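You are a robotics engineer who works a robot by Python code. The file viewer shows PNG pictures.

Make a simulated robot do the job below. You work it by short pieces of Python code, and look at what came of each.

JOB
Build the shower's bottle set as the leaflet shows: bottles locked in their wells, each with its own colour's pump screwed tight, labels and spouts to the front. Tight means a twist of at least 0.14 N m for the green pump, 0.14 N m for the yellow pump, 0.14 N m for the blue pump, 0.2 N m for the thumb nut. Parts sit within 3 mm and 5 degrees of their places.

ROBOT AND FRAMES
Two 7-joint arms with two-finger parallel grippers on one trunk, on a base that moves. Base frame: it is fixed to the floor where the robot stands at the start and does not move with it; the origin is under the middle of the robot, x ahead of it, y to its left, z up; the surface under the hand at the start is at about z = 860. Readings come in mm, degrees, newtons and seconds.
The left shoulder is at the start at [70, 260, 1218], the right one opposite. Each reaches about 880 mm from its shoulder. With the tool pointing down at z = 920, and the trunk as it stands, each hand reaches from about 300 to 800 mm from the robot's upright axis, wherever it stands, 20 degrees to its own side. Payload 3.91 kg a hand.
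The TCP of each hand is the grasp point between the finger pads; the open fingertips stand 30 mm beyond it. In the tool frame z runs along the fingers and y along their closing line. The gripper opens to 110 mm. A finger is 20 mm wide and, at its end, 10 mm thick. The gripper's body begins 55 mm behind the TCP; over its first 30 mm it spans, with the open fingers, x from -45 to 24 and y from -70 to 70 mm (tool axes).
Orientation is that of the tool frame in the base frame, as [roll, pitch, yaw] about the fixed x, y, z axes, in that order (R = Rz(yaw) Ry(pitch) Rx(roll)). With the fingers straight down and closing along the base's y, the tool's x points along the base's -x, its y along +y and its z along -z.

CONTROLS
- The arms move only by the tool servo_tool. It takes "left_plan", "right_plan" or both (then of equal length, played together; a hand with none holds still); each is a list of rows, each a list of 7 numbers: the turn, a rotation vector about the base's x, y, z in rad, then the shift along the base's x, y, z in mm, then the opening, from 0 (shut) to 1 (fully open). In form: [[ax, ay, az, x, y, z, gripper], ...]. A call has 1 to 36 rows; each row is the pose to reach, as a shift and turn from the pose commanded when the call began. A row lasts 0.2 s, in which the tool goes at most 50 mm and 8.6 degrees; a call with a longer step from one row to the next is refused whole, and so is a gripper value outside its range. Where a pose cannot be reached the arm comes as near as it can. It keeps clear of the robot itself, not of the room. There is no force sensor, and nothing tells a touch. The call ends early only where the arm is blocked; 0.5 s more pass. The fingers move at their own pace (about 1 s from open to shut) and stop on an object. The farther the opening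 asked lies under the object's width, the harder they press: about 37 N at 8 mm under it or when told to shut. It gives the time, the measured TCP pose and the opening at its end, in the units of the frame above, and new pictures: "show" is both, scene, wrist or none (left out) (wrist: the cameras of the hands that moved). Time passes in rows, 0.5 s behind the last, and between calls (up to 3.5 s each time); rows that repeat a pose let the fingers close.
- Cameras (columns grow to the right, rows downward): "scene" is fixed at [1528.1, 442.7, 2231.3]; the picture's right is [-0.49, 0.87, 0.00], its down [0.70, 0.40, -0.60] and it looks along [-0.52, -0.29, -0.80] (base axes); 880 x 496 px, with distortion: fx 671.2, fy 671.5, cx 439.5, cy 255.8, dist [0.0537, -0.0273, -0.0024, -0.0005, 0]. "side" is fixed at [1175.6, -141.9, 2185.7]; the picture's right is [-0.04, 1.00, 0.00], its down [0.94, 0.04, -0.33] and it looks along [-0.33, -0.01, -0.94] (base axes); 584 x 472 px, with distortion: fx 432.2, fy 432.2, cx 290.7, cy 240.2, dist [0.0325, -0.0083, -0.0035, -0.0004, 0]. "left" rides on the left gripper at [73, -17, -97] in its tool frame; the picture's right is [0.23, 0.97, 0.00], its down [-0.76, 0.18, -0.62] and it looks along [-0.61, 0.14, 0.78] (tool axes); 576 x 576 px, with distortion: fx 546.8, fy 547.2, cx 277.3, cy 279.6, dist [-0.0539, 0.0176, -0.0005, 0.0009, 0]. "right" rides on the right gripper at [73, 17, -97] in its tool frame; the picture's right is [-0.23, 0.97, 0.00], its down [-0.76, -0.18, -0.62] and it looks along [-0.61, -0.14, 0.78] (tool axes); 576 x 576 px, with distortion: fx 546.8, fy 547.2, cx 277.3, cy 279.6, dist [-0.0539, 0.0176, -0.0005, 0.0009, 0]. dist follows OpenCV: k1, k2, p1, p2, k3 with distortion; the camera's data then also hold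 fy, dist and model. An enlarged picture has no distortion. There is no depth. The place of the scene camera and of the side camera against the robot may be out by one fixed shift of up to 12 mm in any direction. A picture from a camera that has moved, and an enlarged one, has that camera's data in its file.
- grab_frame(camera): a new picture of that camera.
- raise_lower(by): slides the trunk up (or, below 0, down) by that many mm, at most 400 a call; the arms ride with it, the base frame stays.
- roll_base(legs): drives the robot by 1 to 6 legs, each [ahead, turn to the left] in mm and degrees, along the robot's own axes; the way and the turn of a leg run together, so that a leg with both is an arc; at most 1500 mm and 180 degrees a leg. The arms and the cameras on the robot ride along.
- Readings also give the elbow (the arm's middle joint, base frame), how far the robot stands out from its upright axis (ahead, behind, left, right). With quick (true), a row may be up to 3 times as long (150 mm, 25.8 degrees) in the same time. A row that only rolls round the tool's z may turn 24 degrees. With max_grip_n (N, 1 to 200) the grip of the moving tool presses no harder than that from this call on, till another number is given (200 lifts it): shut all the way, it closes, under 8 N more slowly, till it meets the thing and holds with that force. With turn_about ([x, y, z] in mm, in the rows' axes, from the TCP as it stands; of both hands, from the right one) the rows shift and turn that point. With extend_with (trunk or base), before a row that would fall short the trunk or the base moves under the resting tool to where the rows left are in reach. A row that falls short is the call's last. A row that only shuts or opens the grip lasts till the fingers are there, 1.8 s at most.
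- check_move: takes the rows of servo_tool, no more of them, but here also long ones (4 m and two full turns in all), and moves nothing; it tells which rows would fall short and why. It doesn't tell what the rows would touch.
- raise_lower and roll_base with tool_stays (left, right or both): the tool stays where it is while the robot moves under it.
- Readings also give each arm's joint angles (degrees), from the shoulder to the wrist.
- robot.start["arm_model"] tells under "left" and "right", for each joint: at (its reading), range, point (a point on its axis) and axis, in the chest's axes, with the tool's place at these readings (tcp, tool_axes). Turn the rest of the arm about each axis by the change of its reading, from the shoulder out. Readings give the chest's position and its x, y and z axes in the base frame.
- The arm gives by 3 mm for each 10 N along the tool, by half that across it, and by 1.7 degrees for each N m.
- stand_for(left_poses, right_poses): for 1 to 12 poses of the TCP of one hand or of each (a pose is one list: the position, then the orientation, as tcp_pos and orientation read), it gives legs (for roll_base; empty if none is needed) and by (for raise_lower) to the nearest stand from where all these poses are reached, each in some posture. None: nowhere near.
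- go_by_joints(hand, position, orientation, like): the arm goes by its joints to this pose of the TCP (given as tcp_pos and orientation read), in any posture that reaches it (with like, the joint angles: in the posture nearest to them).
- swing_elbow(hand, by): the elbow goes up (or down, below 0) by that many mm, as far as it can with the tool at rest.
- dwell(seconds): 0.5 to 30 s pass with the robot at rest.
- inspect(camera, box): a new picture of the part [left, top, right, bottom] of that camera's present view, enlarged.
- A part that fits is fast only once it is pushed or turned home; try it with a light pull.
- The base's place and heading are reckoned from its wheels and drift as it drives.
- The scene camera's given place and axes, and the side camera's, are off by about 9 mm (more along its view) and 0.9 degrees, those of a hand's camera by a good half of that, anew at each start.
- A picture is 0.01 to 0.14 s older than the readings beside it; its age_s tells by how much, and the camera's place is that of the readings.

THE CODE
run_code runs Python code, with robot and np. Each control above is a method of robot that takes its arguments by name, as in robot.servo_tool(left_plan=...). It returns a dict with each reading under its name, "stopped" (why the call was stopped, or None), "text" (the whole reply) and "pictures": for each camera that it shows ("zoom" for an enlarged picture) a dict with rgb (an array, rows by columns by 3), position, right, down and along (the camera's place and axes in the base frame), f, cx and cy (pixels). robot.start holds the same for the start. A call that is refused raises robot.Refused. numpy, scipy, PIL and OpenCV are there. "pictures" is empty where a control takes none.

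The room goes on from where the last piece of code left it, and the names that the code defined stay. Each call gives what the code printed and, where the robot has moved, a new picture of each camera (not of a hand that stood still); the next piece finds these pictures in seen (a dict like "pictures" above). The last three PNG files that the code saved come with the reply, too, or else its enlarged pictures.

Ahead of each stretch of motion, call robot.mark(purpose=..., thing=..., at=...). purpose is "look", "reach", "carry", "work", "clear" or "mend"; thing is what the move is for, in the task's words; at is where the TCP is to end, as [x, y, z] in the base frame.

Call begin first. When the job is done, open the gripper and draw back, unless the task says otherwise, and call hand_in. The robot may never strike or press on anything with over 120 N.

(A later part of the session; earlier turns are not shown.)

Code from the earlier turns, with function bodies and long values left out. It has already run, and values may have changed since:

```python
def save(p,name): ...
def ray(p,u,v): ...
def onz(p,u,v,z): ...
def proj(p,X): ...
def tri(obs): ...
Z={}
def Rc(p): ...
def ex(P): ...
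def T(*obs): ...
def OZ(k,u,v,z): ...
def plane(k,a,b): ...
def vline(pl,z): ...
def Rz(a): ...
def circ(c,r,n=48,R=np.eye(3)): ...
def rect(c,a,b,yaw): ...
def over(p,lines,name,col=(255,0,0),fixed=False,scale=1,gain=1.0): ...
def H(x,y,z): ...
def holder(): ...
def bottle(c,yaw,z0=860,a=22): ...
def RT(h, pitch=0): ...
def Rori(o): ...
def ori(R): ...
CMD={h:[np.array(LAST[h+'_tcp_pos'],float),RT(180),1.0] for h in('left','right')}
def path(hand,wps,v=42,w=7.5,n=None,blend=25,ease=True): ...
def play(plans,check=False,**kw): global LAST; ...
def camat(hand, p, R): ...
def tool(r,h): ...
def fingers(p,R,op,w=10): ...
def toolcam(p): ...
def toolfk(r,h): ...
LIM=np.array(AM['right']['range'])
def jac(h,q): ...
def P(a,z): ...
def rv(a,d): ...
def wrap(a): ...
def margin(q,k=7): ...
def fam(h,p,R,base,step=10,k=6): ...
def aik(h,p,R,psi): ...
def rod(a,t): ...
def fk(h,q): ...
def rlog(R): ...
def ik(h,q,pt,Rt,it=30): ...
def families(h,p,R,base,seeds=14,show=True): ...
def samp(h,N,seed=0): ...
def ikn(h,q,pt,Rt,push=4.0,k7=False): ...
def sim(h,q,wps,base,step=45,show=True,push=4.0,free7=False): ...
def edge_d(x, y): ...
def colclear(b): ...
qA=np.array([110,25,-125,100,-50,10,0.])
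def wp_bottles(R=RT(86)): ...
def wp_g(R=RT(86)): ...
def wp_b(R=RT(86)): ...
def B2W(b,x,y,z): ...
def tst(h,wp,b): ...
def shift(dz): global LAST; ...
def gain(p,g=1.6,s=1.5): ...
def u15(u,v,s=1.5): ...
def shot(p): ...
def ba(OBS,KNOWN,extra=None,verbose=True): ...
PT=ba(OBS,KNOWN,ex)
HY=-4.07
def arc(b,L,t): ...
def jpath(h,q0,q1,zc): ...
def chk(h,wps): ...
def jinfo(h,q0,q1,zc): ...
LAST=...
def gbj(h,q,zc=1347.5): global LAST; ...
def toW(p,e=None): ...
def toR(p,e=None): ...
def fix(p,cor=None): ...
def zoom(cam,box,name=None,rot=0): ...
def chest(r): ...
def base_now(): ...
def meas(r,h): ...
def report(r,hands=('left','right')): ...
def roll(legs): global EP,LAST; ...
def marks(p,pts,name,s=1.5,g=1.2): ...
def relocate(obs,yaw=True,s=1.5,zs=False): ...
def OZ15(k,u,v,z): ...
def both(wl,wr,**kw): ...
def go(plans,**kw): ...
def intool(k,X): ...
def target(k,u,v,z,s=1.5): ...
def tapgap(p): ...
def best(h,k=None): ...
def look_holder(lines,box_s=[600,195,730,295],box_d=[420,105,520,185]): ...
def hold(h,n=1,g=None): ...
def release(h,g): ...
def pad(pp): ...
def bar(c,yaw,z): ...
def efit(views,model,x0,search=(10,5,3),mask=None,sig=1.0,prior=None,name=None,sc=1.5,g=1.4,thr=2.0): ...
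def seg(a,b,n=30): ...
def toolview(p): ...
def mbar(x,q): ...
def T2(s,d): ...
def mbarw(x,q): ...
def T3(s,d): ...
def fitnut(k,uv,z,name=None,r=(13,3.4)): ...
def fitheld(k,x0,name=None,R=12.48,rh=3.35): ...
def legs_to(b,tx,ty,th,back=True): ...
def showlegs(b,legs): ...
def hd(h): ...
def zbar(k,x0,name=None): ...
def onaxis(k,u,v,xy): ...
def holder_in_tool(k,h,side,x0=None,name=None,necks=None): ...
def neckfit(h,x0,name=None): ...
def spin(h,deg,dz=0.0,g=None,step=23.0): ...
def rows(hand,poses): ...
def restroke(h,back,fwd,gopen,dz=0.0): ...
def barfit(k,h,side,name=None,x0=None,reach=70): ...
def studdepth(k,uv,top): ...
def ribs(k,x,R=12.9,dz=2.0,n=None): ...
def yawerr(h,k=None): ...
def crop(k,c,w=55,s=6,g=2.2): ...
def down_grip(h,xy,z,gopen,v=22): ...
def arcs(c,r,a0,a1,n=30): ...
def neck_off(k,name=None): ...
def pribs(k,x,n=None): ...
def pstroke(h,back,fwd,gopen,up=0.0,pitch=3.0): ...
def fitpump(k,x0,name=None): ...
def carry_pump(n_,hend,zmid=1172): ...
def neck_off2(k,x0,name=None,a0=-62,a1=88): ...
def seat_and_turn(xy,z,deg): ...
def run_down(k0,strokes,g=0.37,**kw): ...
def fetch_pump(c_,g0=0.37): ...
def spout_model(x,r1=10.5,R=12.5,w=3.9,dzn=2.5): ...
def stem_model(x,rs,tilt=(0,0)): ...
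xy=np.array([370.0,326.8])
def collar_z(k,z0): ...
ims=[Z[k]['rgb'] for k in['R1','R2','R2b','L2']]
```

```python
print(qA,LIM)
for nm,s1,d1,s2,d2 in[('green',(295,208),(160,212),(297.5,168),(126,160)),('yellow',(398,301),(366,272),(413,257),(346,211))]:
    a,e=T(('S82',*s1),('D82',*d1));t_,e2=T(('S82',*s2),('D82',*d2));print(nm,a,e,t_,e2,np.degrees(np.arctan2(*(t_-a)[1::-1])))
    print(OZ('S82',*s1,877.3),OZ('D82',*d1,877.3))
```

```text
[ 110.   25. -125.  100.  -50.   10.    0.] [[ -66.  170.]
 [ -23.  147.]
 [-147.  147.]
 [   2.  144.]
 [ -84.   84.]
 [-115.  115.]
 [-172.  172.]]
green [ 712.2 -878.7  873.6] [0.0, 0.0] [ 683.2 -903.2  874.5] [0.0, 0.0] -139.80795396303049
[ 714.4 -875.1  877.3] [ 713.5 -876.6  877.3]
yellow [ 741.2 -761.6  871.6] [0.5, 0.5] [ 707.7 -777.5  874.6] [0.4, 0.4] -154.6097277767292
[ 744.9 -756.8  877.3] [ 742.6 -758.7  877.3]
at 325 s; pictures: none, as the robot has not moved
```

```python
SG=np.array([713.3,-877.0]);SY=np.array([742.0,-760.0])
wy=[(P(SY+[-40,60],1180),RT(8)),(P(SY,1080),RT(8)),(P(SY,896),RT(8))]
wg=[(P(SG+[-40,-60],1180),RT(13)),(P(SG,1080),RT(13)),(P(SG,893),RT(13))]
res=[]
for hd_ in(-45,-35,-25,-15,-5):
    for y in(-450,-520,-590,-660,-730):
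        x=100
        while colclear((x+10,y,hd_))>=45 and x<300: x+=10
        b=(x,y,hd_,1380)
        res.append((b,tst('left',wy,b),tst('right',wg,b)));print(res[-1])
```

```text
((140, -450, -45, 1380), 8, -160)
((130, -520, -45, 1380), 18, -165)
((130, -590, -45, 1380), 16, -179)
((120, -660, -45, 1380), 12, -205)
((120, -730, -45, 1380), 7, -228)
((160, -450, -35, 1380), -19, -94)
((150, -520, -35, 1380), 12, -77)
((150, -590, -35, 1380), 19, -83)
((140, -660, -35, 1380), 18, -140)
((140, -730, -35, 1380), 15, -151)
((180, -450, -25, 1380), -70, -11)
((170, -520, -25, 1380), -7, -6)
((170, -590, -25, 1380), 16, 1)
((160, -660, -25, 1380), 19, -16)
((160, -730, -25, 1380), 19, -66)
((200, -450, -15, 1380), -124, 16)
((190, -520, -15, 1380), -86, 18)
((190, -590, -15, 1380), 2, 18)
((180, -660, -15, 1380), 16, 17)
((180, -730, -15, 1380), 18, 10)
((220, -450, -5, 1380), -203, 11)
((210, -520, -5, 1380), -141, 15)
((210, -590, -5, 1380), -66, 18)
((200, -660, -5, 1380), 1, 19)
((200, -730, -5, 1380), 14, 18)
at 325 s; pictures: none, as the robot has not moved
```

```python
TY=np.array([374.0,394.5]);TG=np.array([379.0,463.0])
wy2=[(P(TY+[-40,60],1180),RT(-22)),(P(TY,1095),RT(-22)),(P(TY,1040),RT(-22))]
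wg2=[(P(TG+[40,-100],1180),RT(-31)),(P(TG,1095),RT(-31)),(P(TG,1040),RT(-31))]
for hd_ in(35,45,55,65):
    for x,y in((20,0),(20,70),(60,-20),(60,50),(-20,40)):
        b=(x,y,hd_,1380)
        print(b,round(colclear(b)),tst('left',wy2,b),tst('right',wg2,b))
b=base_now()
for back in(True,False):
    legs=legs_to(b,178,-685,-14,back);print(back,legs);showlegs(b,legs)
```

```text
(20, 0, 35, 1380) 202 21 -79
(20, 70, 35, 1380) 206 21 0
(60, -20, 35, 1380) 160 21 -115
(60, 50, 35, 1380) 165 21 -37
(-20, 40, 35, 1380) 244 21 -37
(20, 0, 45, 1380) 182 20 -1
(20, 70, 45, 1380) 187 14 12
(60, -20, 45, 1380) 141 21 -38
(60, 50, 45, 1380) 146 20 6
(-20, 40, 45, 1380) 225 11 10
(20, 0, 55, 1380) 165 6 16
(20, 70, 55, 1380) 170 2 22
(60, -20, 55, 1380) 123 13 10
(60, 50, 55, 1380) 128 8 20
(-20, 40, 55, 1380) 207 -29 21
(20, 0, 65, 1380) 149 -44 20
(20, 70, 65, 1380) 154 -53 17
(60, -20, 65, 1380) 108 0 20
(60, 50, 65, 1380) 113 -31 18
(-20, 40, 65, 1380) 192 -89 19
True [[-925.3, 112.4], [0, -171.4]]
[-925.3, 112.4] [182, 231, 243, 172, 59, -73, -209]
[0, -171.4] [-209, -198, -130, -66, -21, 37, 55]
[ 178.3 -684.8  -14. ]
False [[2039.5, -247.6], [0, -171.4]]
[2039.5, -247.6] [182, -27, -404, -670, -738, -544, -209]
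[0, -171.4] [-209, -198, -131, -66, -21, 37, 55]
[ 178.4 -685.3 -374. ]
at 325 s; pictures: none, as the robot has not moved
```

```python
def route_fwd(b,e,hmid,R):
    t3=e[2]-hmid;L3=abs(R*np.radians(t3));s=arc(e,-L3,-t3)
    for _ in range(5):
        hmid=np.degrees(np.arctan2(s[1]-b[1],s[0]-b[0]));t3=e[2]-hmid;L3=abs(R*np.radians(t3));s=arc(e,-L3,-t3)
    return [[0,round(float(wrap(hmid-b[2])),1)],[round(float(np.hypot(s[0]-b[0],s[1]-b[1])),1),0],[round(float(L3),1),round(float(t3),1)]]
for R_ in(150,220,300):
    legs=route_fwd(b,(174,-685,-14),-88,R_);print(R_,legs);showlegs(b,legs)
pw=B2W(b,562,-60,1190);print(pw)
sim('right',np.array(LAST['right_joint angles']),[(P(xy,1100),RT(5)),(pw,RT(72))],b)
Z['Sr']=zoom('scene',[0,0,880,496]);
```

```text
150 [[0, -131.9], [632.7, 0], [190.8, 72.9]]
[0, -131.9] [182, 226, 271, 247, 202, 162, 132]
[632.7, 0] [132, 119, 106, 93, 80, 67, 53]
[190.8, 72.9] [53, 61, 66, 68, 68, 65, 59]
[ 173.7 -685.   -14. ]
220 [[0, -136.9], [548.5, 0], [299.3, 77.9]]
[0, -136.9] [182, 228, 274, 242, 195, 155, 128]
[548.5, 0] [128, 124, 121, 117, 114, 110, 107]
[299.3, 77.9] [107, 113, 114, 108, 96, 79, 58]
[ 174.6 -684.9  -14. ]
300 [[0, -145.0], [432.7, 0], [450.1, 86.0]]
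[0, -145.0] [182, 230, 280, 234, 185, 146, 104]
[432.7, 0] [104, 112, 119, 127, 134, 142, 149]
[450.1, 86.0] [149, 177, 175, 161, 136, 101, 59]
[ 173.6 -685.   -14. ]
[ 465.8  439.1 1190. ]
[ 370.   326.8 1100. ] 5 q [ 105.    8. -113.  118.  -65.    3.   58.] elbow [ 537.  194. 1465.] err 0.1 margin 19
[ 465.8  439.1 1190. ] 72 q [ 117.    1. -125.   85.  -58.   30.  -33.] elbow [ 491.  206. 1537.] err 0.0 margin 21
at 325 s; pictures: 485_zoom.png
```

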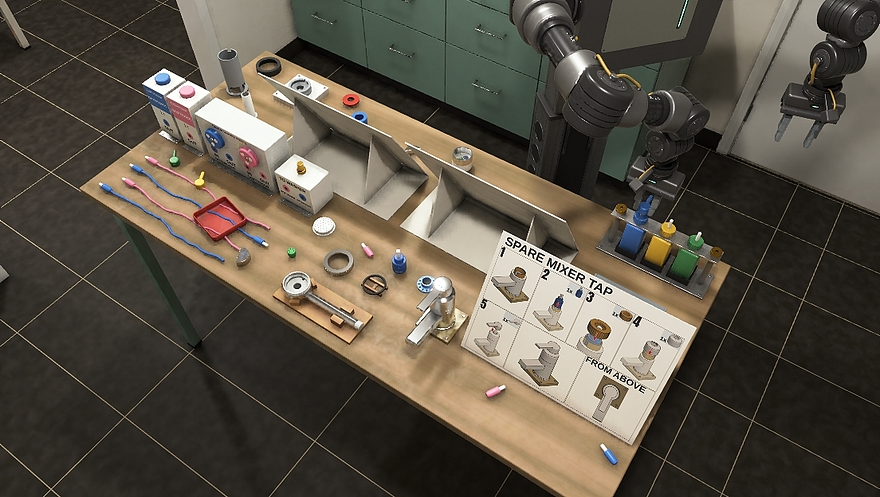

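```python
Z['Sleg']=zoom('scene',[60,150,300,370],'a.png')
Z['Lb']=zoom('left',[0,0,576,576],'b.png')
Z['Dleg']=zoom('side',[0,60,584,400],'c.png')
for uv in[(81,188),(268,52),(729,267)]: print(OZ('Sr',*uv,859.5))
```

```text
[  909.4 -1037.    859.5]
[ 183.4 -973.4  859.5]
[298.  560.7 859.5]
at 325 s; pictures: a.png, b.png, c.png
```

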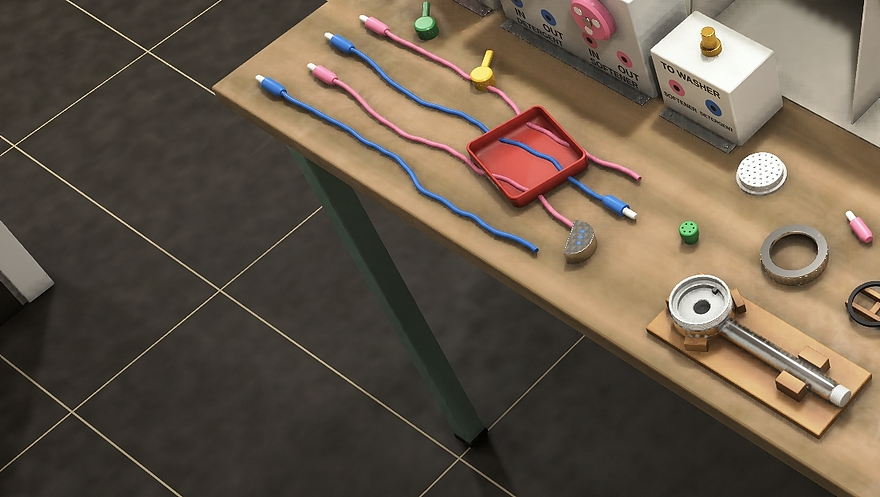

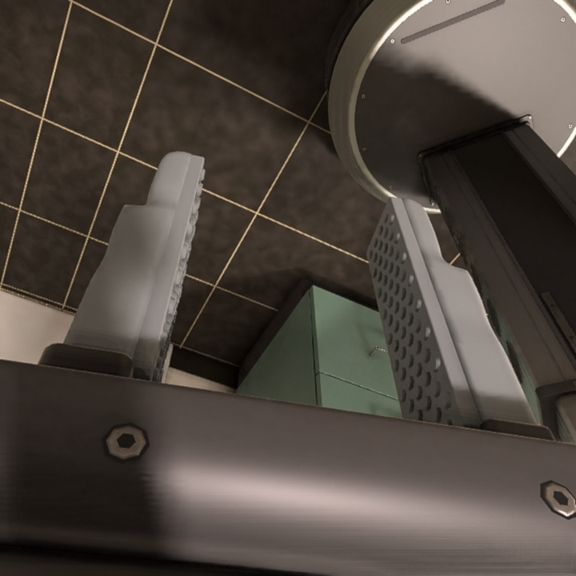

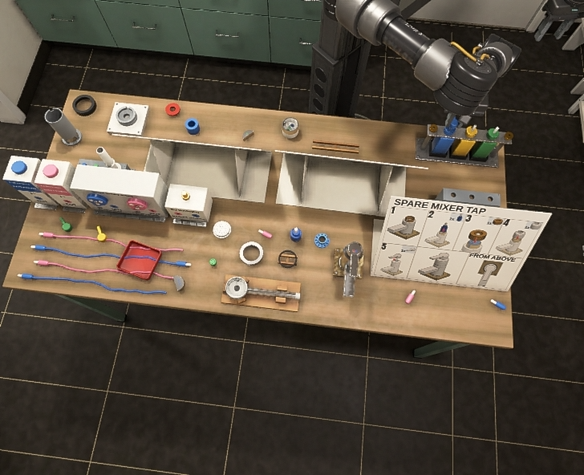

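```python
pts=[OZ('Sleg',*uv,0) for uv in[(455,436),(471,447),(489,433)]];print(pts)
E0=np.array([296.5,562,0]);tt=lambda X:(Rz(HY).T@(np.array(X)-E0))[:2]
print([tt(p) for p in pts],'corners',tt([909.4,-1037,0]),tt([183.4,-973.4,0]))
print('side legs',[tt(OZ('Dleg',*uv,0)) for uv in[(125,322),(415,357)]])
rim=[(329,90),(340,150),(372,192),(345,40),(375,5)]
from scipy.optimize import least_squares as ls
for z in(200,250,300):
    X=np.array([OZ('Lb',*uv,z) for uv in rim]);s=ls(lambda c:np.hypot(X[:,0]-c[0],X[:,1]-c[1])-c[2],[26,82,280]);print(z,s.x)
print('cabinet corner',OZ('Lb',313,285,60),OZ('Sr',297,55,0),OZ('Sr',520,180,0))
```

```text
[array([  886.2, -1012.7,     0. ]), array([ 888.7, -975.4,    0. ]), array([ 853.7, -967.6,    0. ])]
[array([  700. , -1528.9]), array([  699.8, -1491.5]), array([  664.4, -1486.2])] corners [  724.8 -1551.5] [   -3.8 -1539.6]
side legs [array([  700.5, -1487.3]), array([702.3, -56.1])]
200 [ 27.  101.2 259.5]
250 [ 36.7 123.1 247.8]
300 [ 46.4 145.  236.1]
cabinet corner [-634.6  103.8   60. ] [ -715.  -1712.8     0. ] [-485.9 -299.8    0. ]
at 325 s; pictures: none, as the robot has not moved
```

```python
LEG=np.array([216,-926.])
wy=[(P(SY+[-60,90],1180),RT(8)),(P(SY,1100),RT(8)),(P(SY,896),RT(8))]
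wg=[(P(SG+[-30,-20],1180),RT(13)),(P(SG,1100),RT(13)),(P(SG,893),RT(13))]
for zt_ in(1380,):
  for hd_ in(-24,-22,-20,-18):
    for y in(-590,-605,-620):
        x=100
        while colclear((x+2,y,hd_))>=40 and x<300: x+=2
        b_=(x,y,hd_,zt_)
        print(b_,round(np.hypot(x-LEG[0],y-LEG[1])),tst('left',wy,b_),tst('right',wg,b_))
```

```text
(178, -590, -24, 1380) 338 16 7
(178, -605, -24, 1380) 323 17 7
(176, -620, -24, 1380) 309 18 6
(182, -590, -22, 1380) 338 15 11
(182, -605, -22, 1380) 323 17 11
(180, -620, -22, 1380) 308 17 11
(186, -590, -20, 1380) 337 12 15
(186, -605, -20, 1380) 322 15 15
(184, -620, -20, 1380) 308 17 14
(190, -590, -18, 1380) 337 8 17
(190, -605, -18, 1380) 322 11 17
(188, -620, -18, 1380) 307 14 17
at 325 s; pictures: none, as the robot has not moved
```

```python
b=base_now();pw=B2W(b,580,-72,1190)
c=[CMD['right'][0].copy(),CMD['right'][1].copy(),CMD['right'][2]]
rl=release('right',0.37)
pr=rl+path('right',[(P(c[0][:2],1090),RT(2),0.38),(P(c[0][:2]*0.6+pw[:2]*0.4,1160),RT(40),0.42),(pw,RT(79),0.42)],v=32,w=7.8,blend=18)
CMD['right']=c
for p in pr: print(np.round(p[0]),round(np.degrees(np.arctan2(p[1][1,0],p[1][0,0]))),end=' | ')
robot.mark(purpose='clear',thing='blue spout',at=[float(v) for v in pw])
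r=go({'right':pr})
Z['S83']=zoom('scene',[595,170,735,290],'a.png')
Z['D83']=zoom('side',[410,100,530,180],'b.png')
b=base_now();legs=route_fwd(b,(180,-602,-21),-88,220);print(legs);showlegs(b,legs)
```

```text
[ 370.  327. 1048.] -4 | [ 370.  327. 1058.] -2 | [ 371.  328. 1085.] 2 | [ 378.  335. 1102.] 9 | [ 388.  344. 1116.] 16 | [ 397.  354. 1130.] 24 | [ 406.  363. 1144.] 32 | [ 416.  373. 1157.] 39 | [ 429.  385. 1165.] 47 | [ 443.  399. 1171.] 54 | [ 456.  413. 1177.] 62 | [ 470.  426. 1183.] 70 | [ 482.  439. 1188.] 76 | [ 487.  443. 1190.] 79 | right t 328.9 tcp [ 487.7  443.6 1189.9] err [ 0.7  0.2 -0.1] fk err [0.2 1.5 0.2] rot err [-0.02, -0.1, -0.06] hd 78.9 open 46.0 
   q [115.1, 1.8, -123.3, 79.6, -62.3, 30.2, -46.2] elbow [498.4, 213.6, 1523.1] chest [28.2, 84.9, 1379.4]
[[0, -133.4], [486.6, 0], [259.0, 67.4]]
[0, -133.4] [182, 227, 272, 246, 200, 160, 131]
[486.6, 0] [131, 123, 115, 107, 99, 91, 83]
[259.0, 67.4] [83, 87, 87, 83, 74, 61, 44]
[ 180.5 -602.   -21. ]
at 329 s; pictures: scene, right, side, a.png, b.png
```

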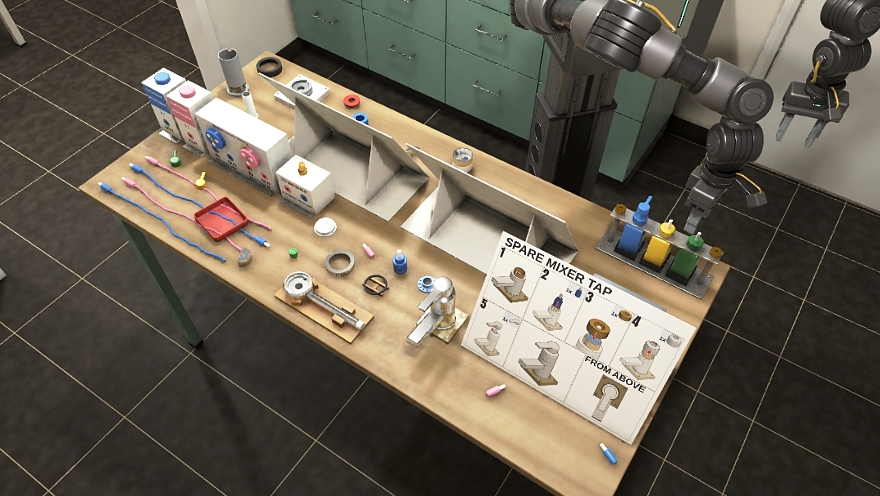

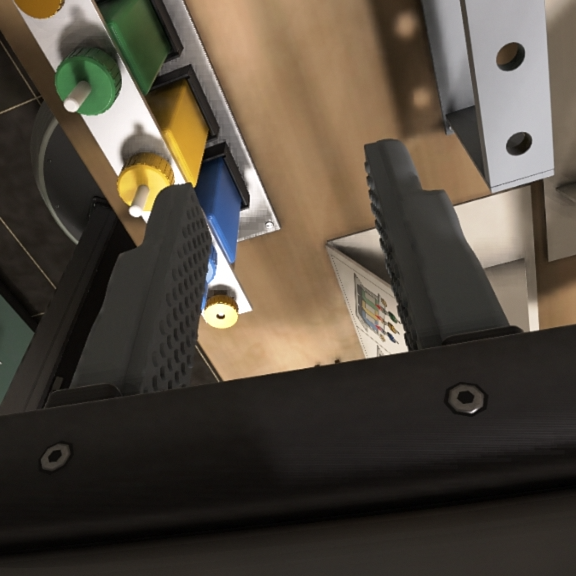

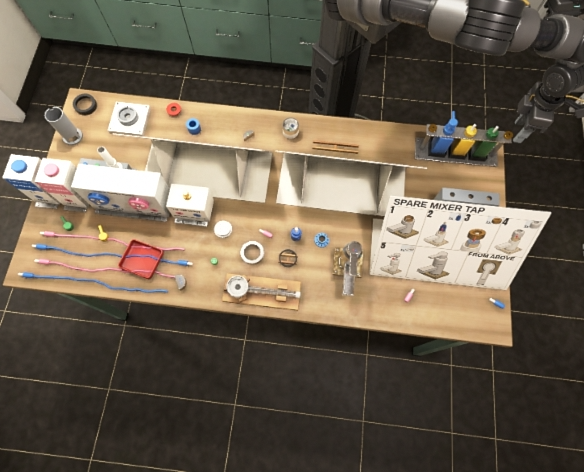

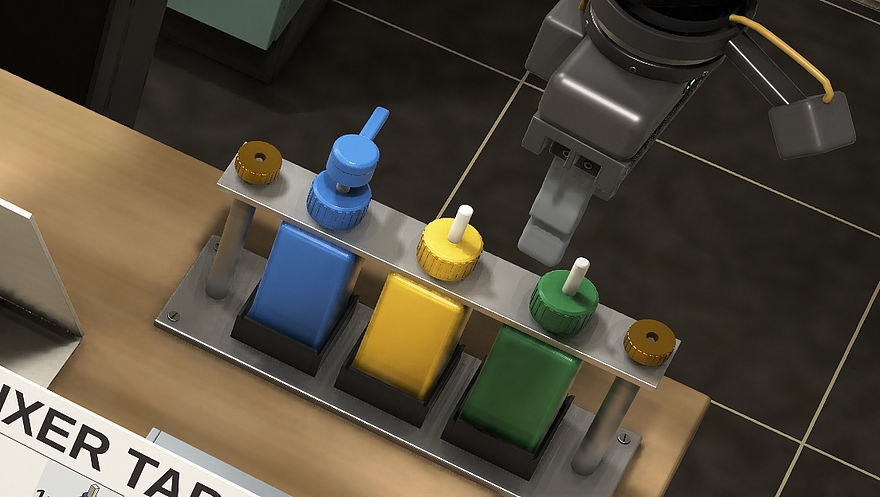

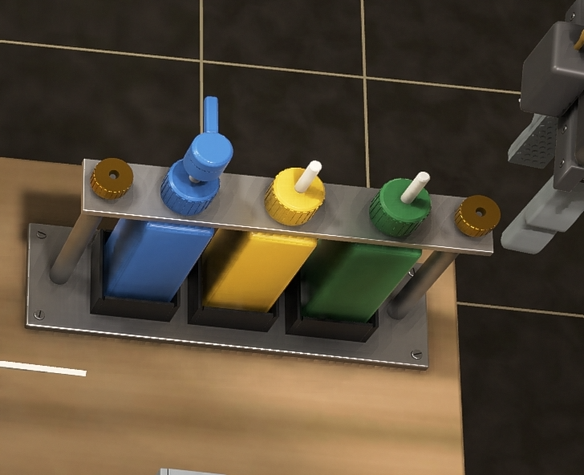

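```python
for k,a_,t_ in[('D83',(209.5,151),(211,98)),('S83',(353.5,153),(382,109))]:
    A=OZ(k,*a_,1029.7);B=OZ(k,*t_,1027.3);print(k,A,B,np.degrees(np.arctan2(*(B-A)[1::-1])))
robot.mark(purpose='reach',thing='green spout',at=[713,-877,893])
r=roll(legs)
Z['R84']=zoom('right',[0,0,576,576]);Z['L84']=zoom('left',[0,0,576,576])
PT['spg']=np.array([*SG,877.3]);PT['spy']=np.array([*SY,877.3])
marks(Z['R84'],{k:np.array(v) for k,v in PT.items()},'a.png');marks(Z['L84'],{k:np.array(v) for k,v in PT.items()},'b.png')
```

```text
D83 [ 374.4  324.  1029.7] [ 333.   328.9 1027.3] 173.1846865572042
S83 [ 375.8  326.1 1029.7] [ 333.5  328.7 1027.3] 176.48649061613298
left t 340.6 tcp [ 674.2 -567.2 1211.1] err [1.7 1.3 1.1] fk err [ 0.8  0.7 -0.6] rot err [-0.25, -0.17, 0.05] hd -55.1 open 49.2 
   q [121.6, 33.5, -115.0, 125.4, -69.5, 17.2, -35.7] elbow [682.3, -327.0, 1539.9] chest [193.0, -628.6, 1378.5]
right t 340.6 tcp [ 703.8 -896.8 1190.3] err [1.1 1.7 0.3] fk err [ 0.6  0.9 -1. ] rot err [0.15, -0.17, 0.05] hd 13.9 open 46.0 
   q [115.0, 2.0, -123.1, 79.9, -62.3, 30.0, -46.1] elbow [510.6, -999.0, 1523.6] chest [193.0, -628.6, 1378.5]
base [ 182.4 -631.5  -20.1 1378.5] [191.5, -627.5, -19.5]
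nut2 244 455; tube top 110 489; grey top 476 620; wb1 287 521; wb2 288 607; wb3 163 601; wbhole 213 576; doser c1 217 403; pinkcap 350 376; spg tip 435 36; rv2 430 106; rv3 326 95; rv4 235 89; pump blue 74 136; wb4 149 512; 
scrFR 20 770; spb 127 746; leaf2 L 96 804; doser c2 561 258; brass 354 258;
at 341 s; pictures: scene, right, left, side, a.png, b.png
```

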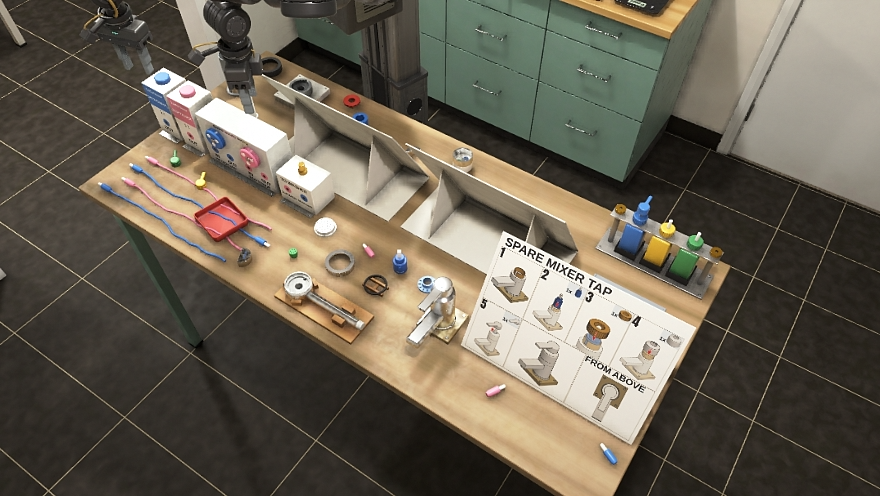

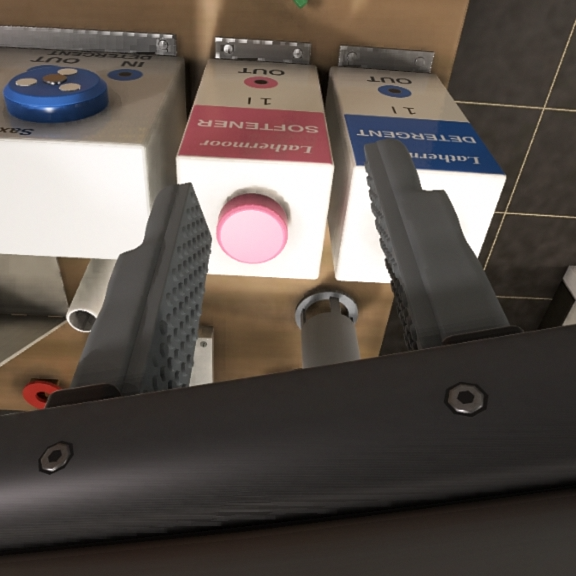

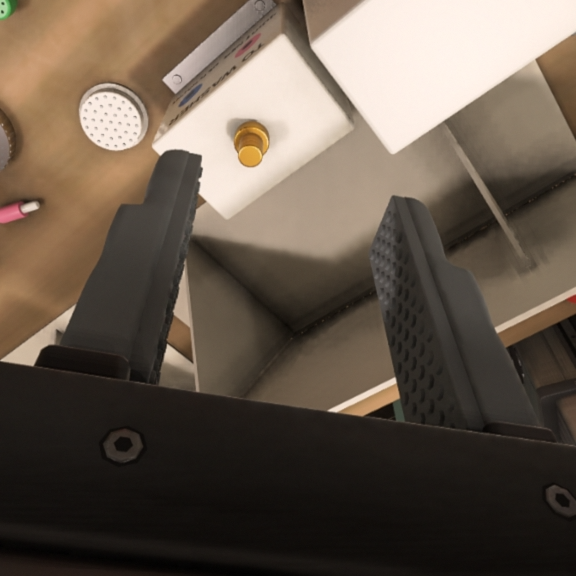

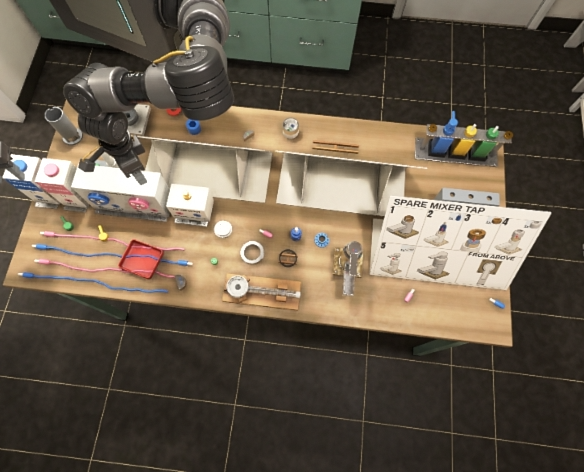

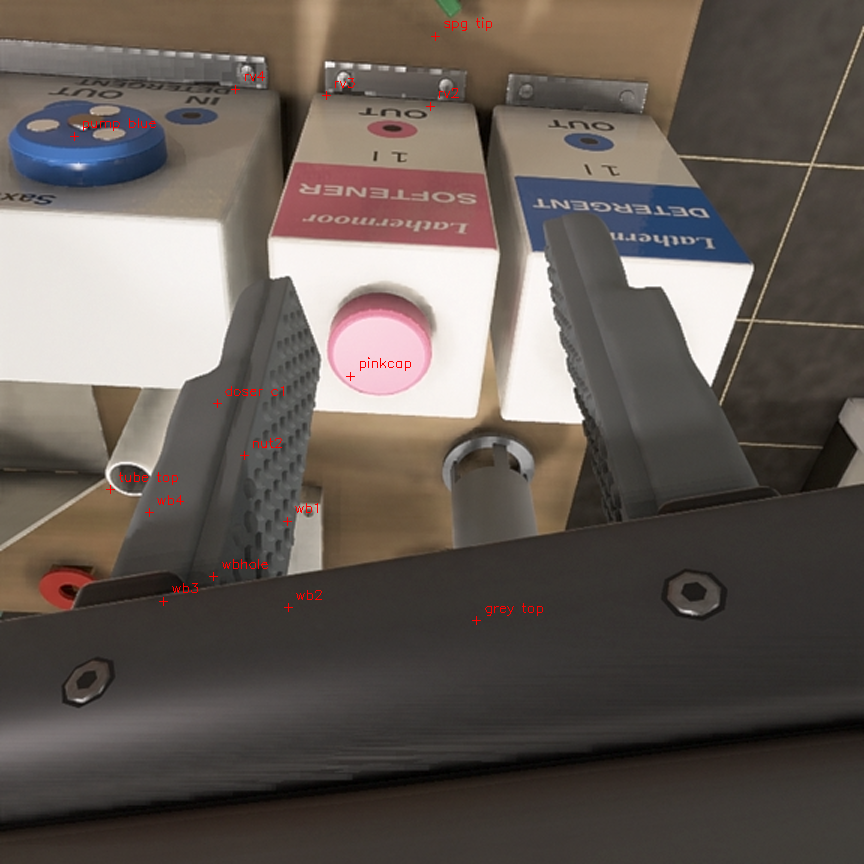

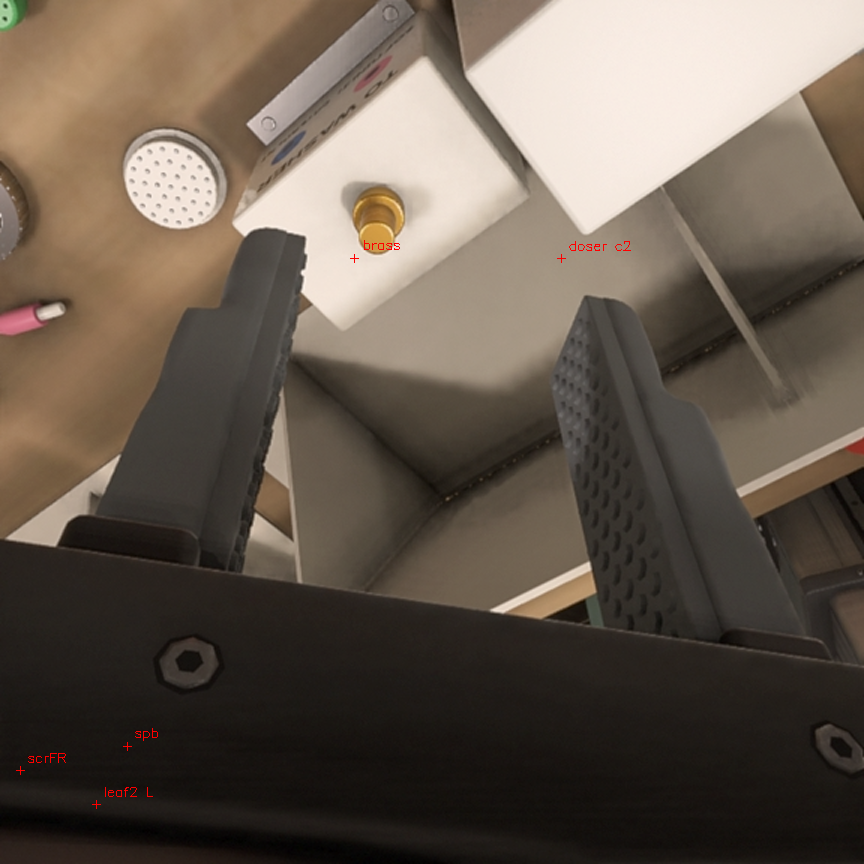

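```python
A_=lambda n:np.array(PT[n],float)
relocate([('R84',447,87,A_('rv2')),('R84',344,79,A_('rv3')),('R84',247,71,A_('rv4')),('R84',379,350,A_('pinkcap')),('R84',128,477,A_('tube top')),('R84',309,511,A_('wb1')),('L84',377,238,A_('brass')),('L84',586,235,A_('doser c2'))])
for h,k in(('left','L84'),('right','R84')): CMD[h][0]=best(h,k);print(h,CMD[h][0],hd(h))
print(np.array(base_now()))
print('nozzle tip',OZ15('R84',453,12,875))
for z in(1017,1030): print(z,'carton front top',OZ15('R84',269,238,z),OZ15('R84',497,249,z),'doser',OZ15('R84',220,219,z))
print('carton foot',OZ15('R84',316,95,860),OZ15('R84',476,103,860),'doser foot',OZ15('R84',280,92,860))
```

```text
drift step [-3.64, 21.71, -1.47] total yaw -2.13 res [1.6 1.4 2.4 1.7 3.2 1.2 3.6 2. ]
left [ 671.1 -558.6 1210.7] -56.57282904524232
right [ 692.9 -888.4 1189.7] 12.42717095475767
[ 178.7 -609.8  -21.6 1378.5]
nozzle tip [ 682.3 -903.5  875. ]
1017 carton front top [ 635.8 -830.  1017. ] [ 630.  -915.6 1017. ] doser [ 643.7 -812.9 1017. ]
1030 carton front top [ 642.1 -832.7 1030. ] [ 636.6 -914.3 1030. ] doser [ 649.6 -816.4 1030. ]
carton foot [ 640.6 -832.9  860. ] [ 635.3 -916.9  860. ] doser foot [ 642.4 -814.2  860. ]
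at 341 s; pictures: none, as the robot has not moved
```

```python
pr=path('right',[(P(SG+[1,0],1120),RT(13),0.40),(P(SG,938),RT(13),0.40)],v=34,blend=20)
sim('right',np.array(LAST['right_joint angles']),[(p[0],p[1]) for p in pr[::3]+pr[-1:]]+[(P(SG,893),RT(13))],base_now())
r=go({'right':pr})
Z['R85']=zoom('right',[160,60,410,310],'a.png')
Z['S85']=zoom('scene',[110,70,270,200],'b.png')
```

```text
[ 695.8 -886.8 1180.3] 13 q [ 114.    1. -124.   79.  -62.   30.  -46.] elbow [ 483. -991. 1517.] err 0.0 margin 22
[ 714.2 -877.  1096. ] 13 q [ 104.   -3. -126.   71.  -59.   25.  -49.] elbow [ 508. -973. 1453.] err 0.0 margin 20
[ 713.7 -877.  1005.7] 13 q [  93.   -4. -127.   63.  -57.   19.  -52.] elbow [ 517. -966. 1380.] err 0.1 margin 19
[ 713.3 -877.   938. ] 13 q [  84.   -7. -129.   53.  -55.   17.  -57.] elbow [ 516. -950. 1321.] err 0.1 margin 16
[ 713.3 -877.   938. ] 13 q [  84.   -6. -127.   53.  -56.   16.  -58.] elbow [ 516. -951. 1319.] err 0.0 margin 16
[ 713.3 -877.   893. ] 13 q [  77.   -9. -128.   42.  -55.   16.  -64.] elbow [ 510. -929. 1277.] err 0.1 margin 11
right t 343.1 tcp [ 713.2 -875.   938.8] err [-0.1  2.   0.8] fk err [ 0.3  1.9 -0.4] rot err [0.15, 0.24, -0.03] hd 13.0 open 44.0 
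   q [83.6, -6.2, -126.5, 52.8, -56.6, 15.5, -58.9] elbow [543.3, -955.5, 1321.8] chest [194.0, -627.0, 1377.2]
at 343 s; pictures: scene, right, side, a.png, b.png
```

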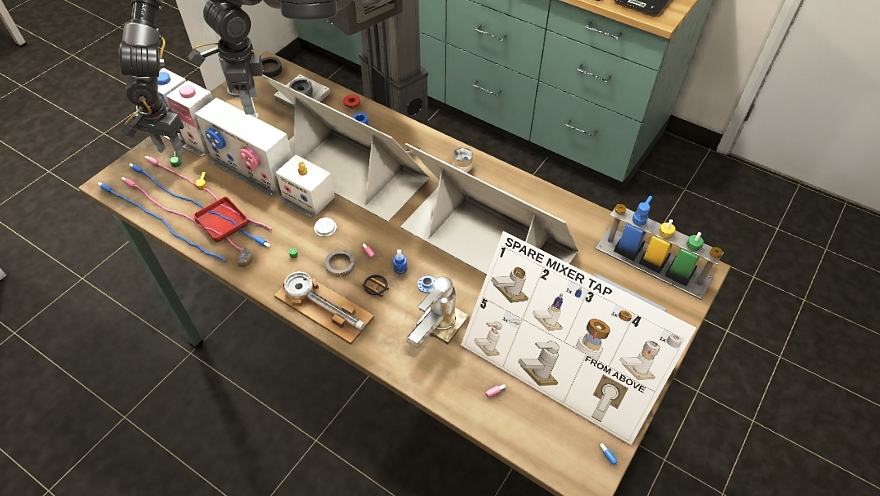

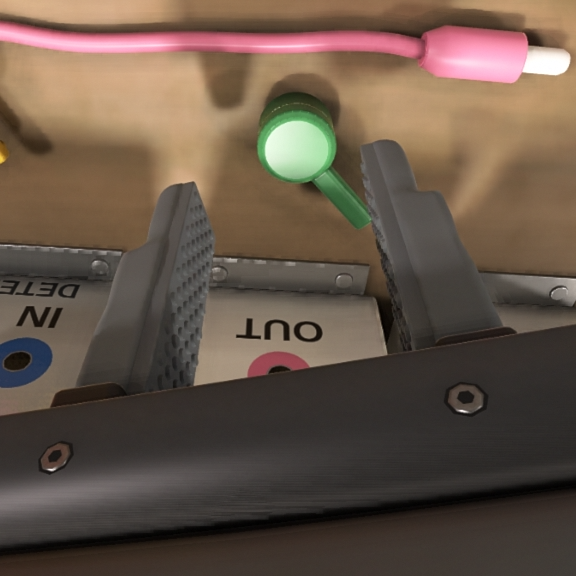

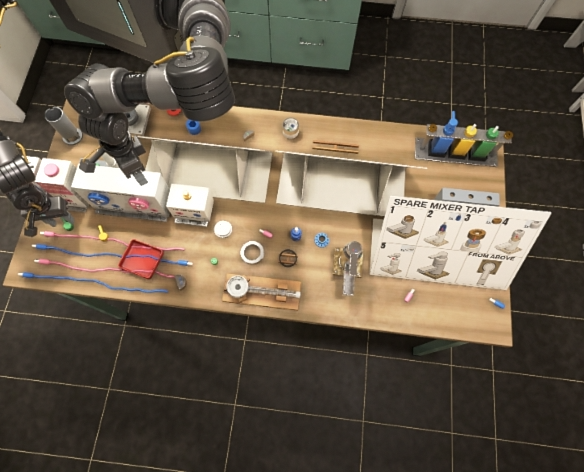

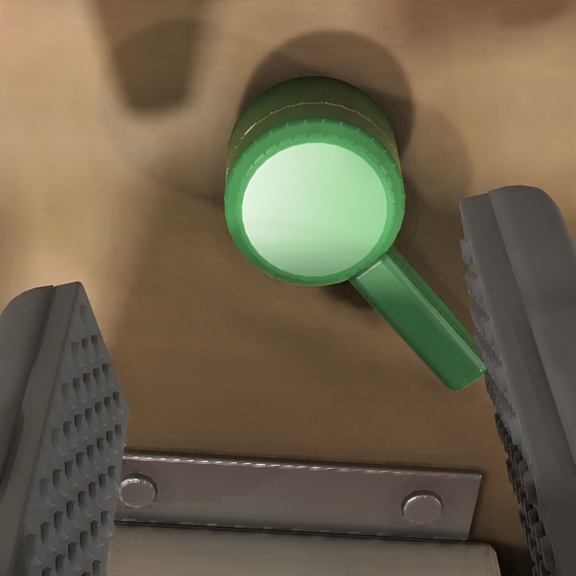

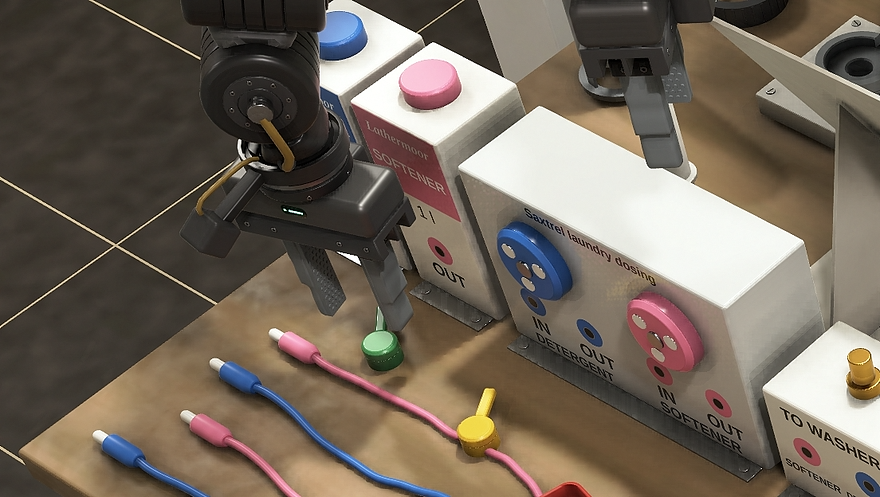

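```python
def spout_full(x,r1,H=17.9):
    c=np.array(x[:3]);d=np.array([np.cos(np.radians(x[3])),np.sin(np.radians(x[3])),0]);n=np.array([-d[1],d[0],0]);t=np.linspace(17,34,16)[:,None];top=c-[0,0,H]
    return [arcs(c,12.93,-55,72,40),arcs(c-[0,0,10.0],12.93,-55,72,30),circ(top,r1,48),top+[0,0,2.8]+t*d+3.89*n,top+[0,0,2.8]+t*d-3.89*n]
q=toolview(Z['R85']);zb=best('right','R85')[2]-0.7-859.5;print(zb)
A=onz(q,314.5,209,zb-17.9);B=onz(q,470,380,zb-15.5);print(A,B,np.degrees(np.arctan2(*(B-A)[1::-1])))
x=efit([q],lambda x,q:spout_full([x[0],x[1],zb,x[2]],x[3],x[4]),[A[0],A[1],153,10.4,17.9],search=(5,3,2),name='a.png',g=1.2)
x2=efit([q],lambda x,q:spout_full(x,10.5,17.9),[x[0],x[1],zb,x[2]],search=(4,3,2))
xb=efit([toolview(Z['R77'])],lambda x,q:spout_full([x[0],x[1],33.3,x[2]],x[3],x[4]),[-0.67,0,180,10.8,17.9],search=(5,3,2),name='b.png',g=1.2)
print('flange rivets',OZ('R85',422,506,863),OZ('R85',137,490,863))
```

```text
78.02869875398596
[-2.   4.3 60.1] [-37.2  21.9  62.5] 153.37948677751066
fit [-2.48, 4.17, 152.63, 10.2, 17.71] n 150 med 0.22
fit [-3.39, 4.11, 80.46, 152.94] n 151 med 0.3
fit [-0.67, 0.05, 180.32, 10.94, 17.76] n 151 med 0.24
flange rivets [ 645.5 -901.3  863. ] [ 649.7 -849.3  863. ]
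at 343 s; pictures: a.png, b.png
```

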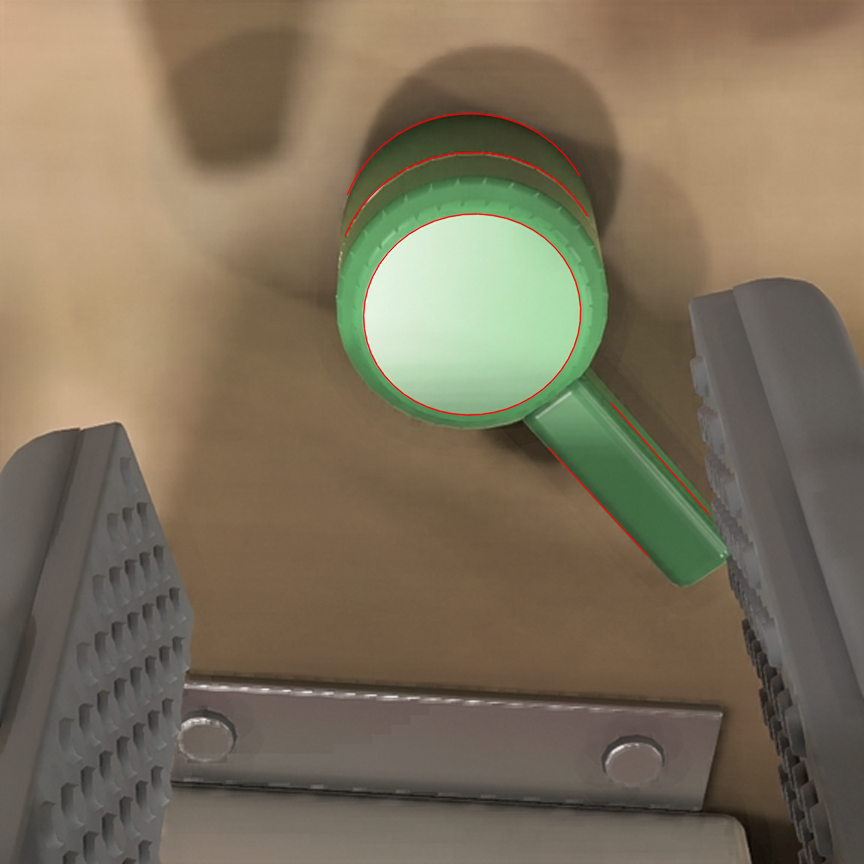

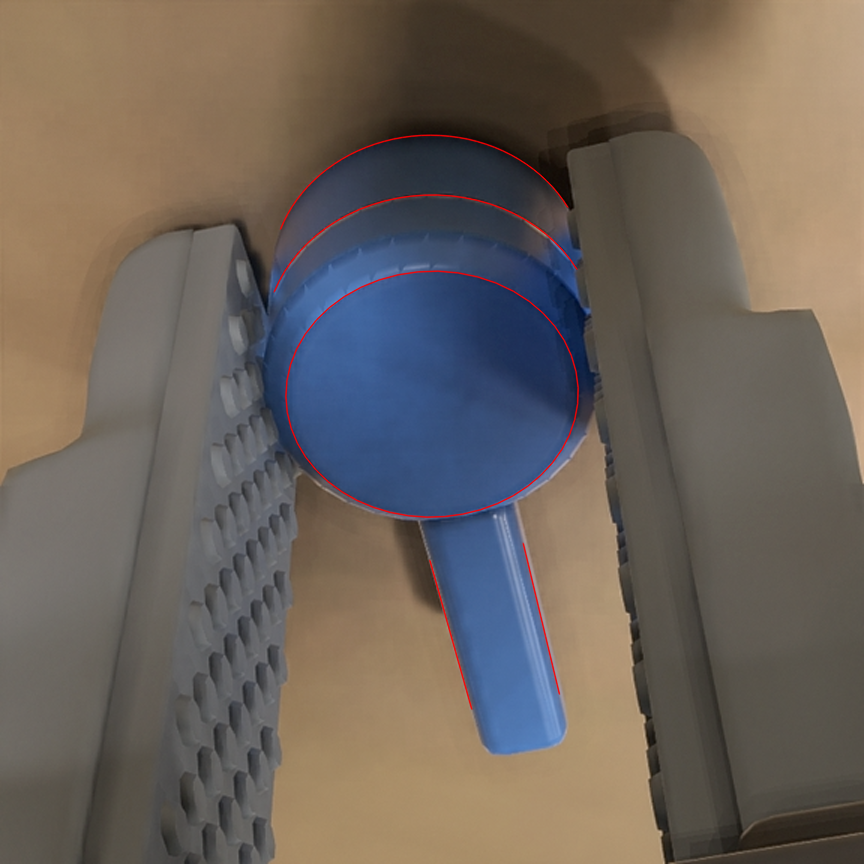

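```python
xy=CMD['right'][0][:2]+(CMD['right'][1]@np.array([-2.4,4.2,0]))[:2]+[0,0.7]
pr=path('right',[(P(xy,915),RT(15),0.37),(P(xy,893.6),RT(15),0.35)],v=20,blend=6);pr+=[(pr[-1][0],pr[-1][1],0.0)]
r=go({'right':pr},max_grip_n=30)
Z['R86']=zoom('right',[160,110,410,360])
zb=best('right','R86')[2]-0.7-859.5;print(zb)
xg=efit([toolview(Z['R86'])],lambda x,q:spout_full([x[0],x[1],zb,x[2]],x[3],17.75),[0,0,154.6,10.2],search=(10,5,3,2),name='a.png',g=1.2)
```

```text
right t 345.3 tcp [ 711.8 -880.9  894.1] err [-0.1  0.1  0.5] fk err [0.2 0.5 0.8] rot err [0.37, -0.21, -0.13] hd 14.9 open 25.0 
   q [76.8, -8.3, -127.9, 42.7, -54.6, 15.6, -66.0] elbow [535.6, -941.6, 1278.7] chest [193.6, -626.7, 1382.7]
33.76414256090243
fit [-1.34, 0.01, 155.09, 10.93] n 144 med 0.33
at 345 s; pictures: scene, right, side, a.png
```

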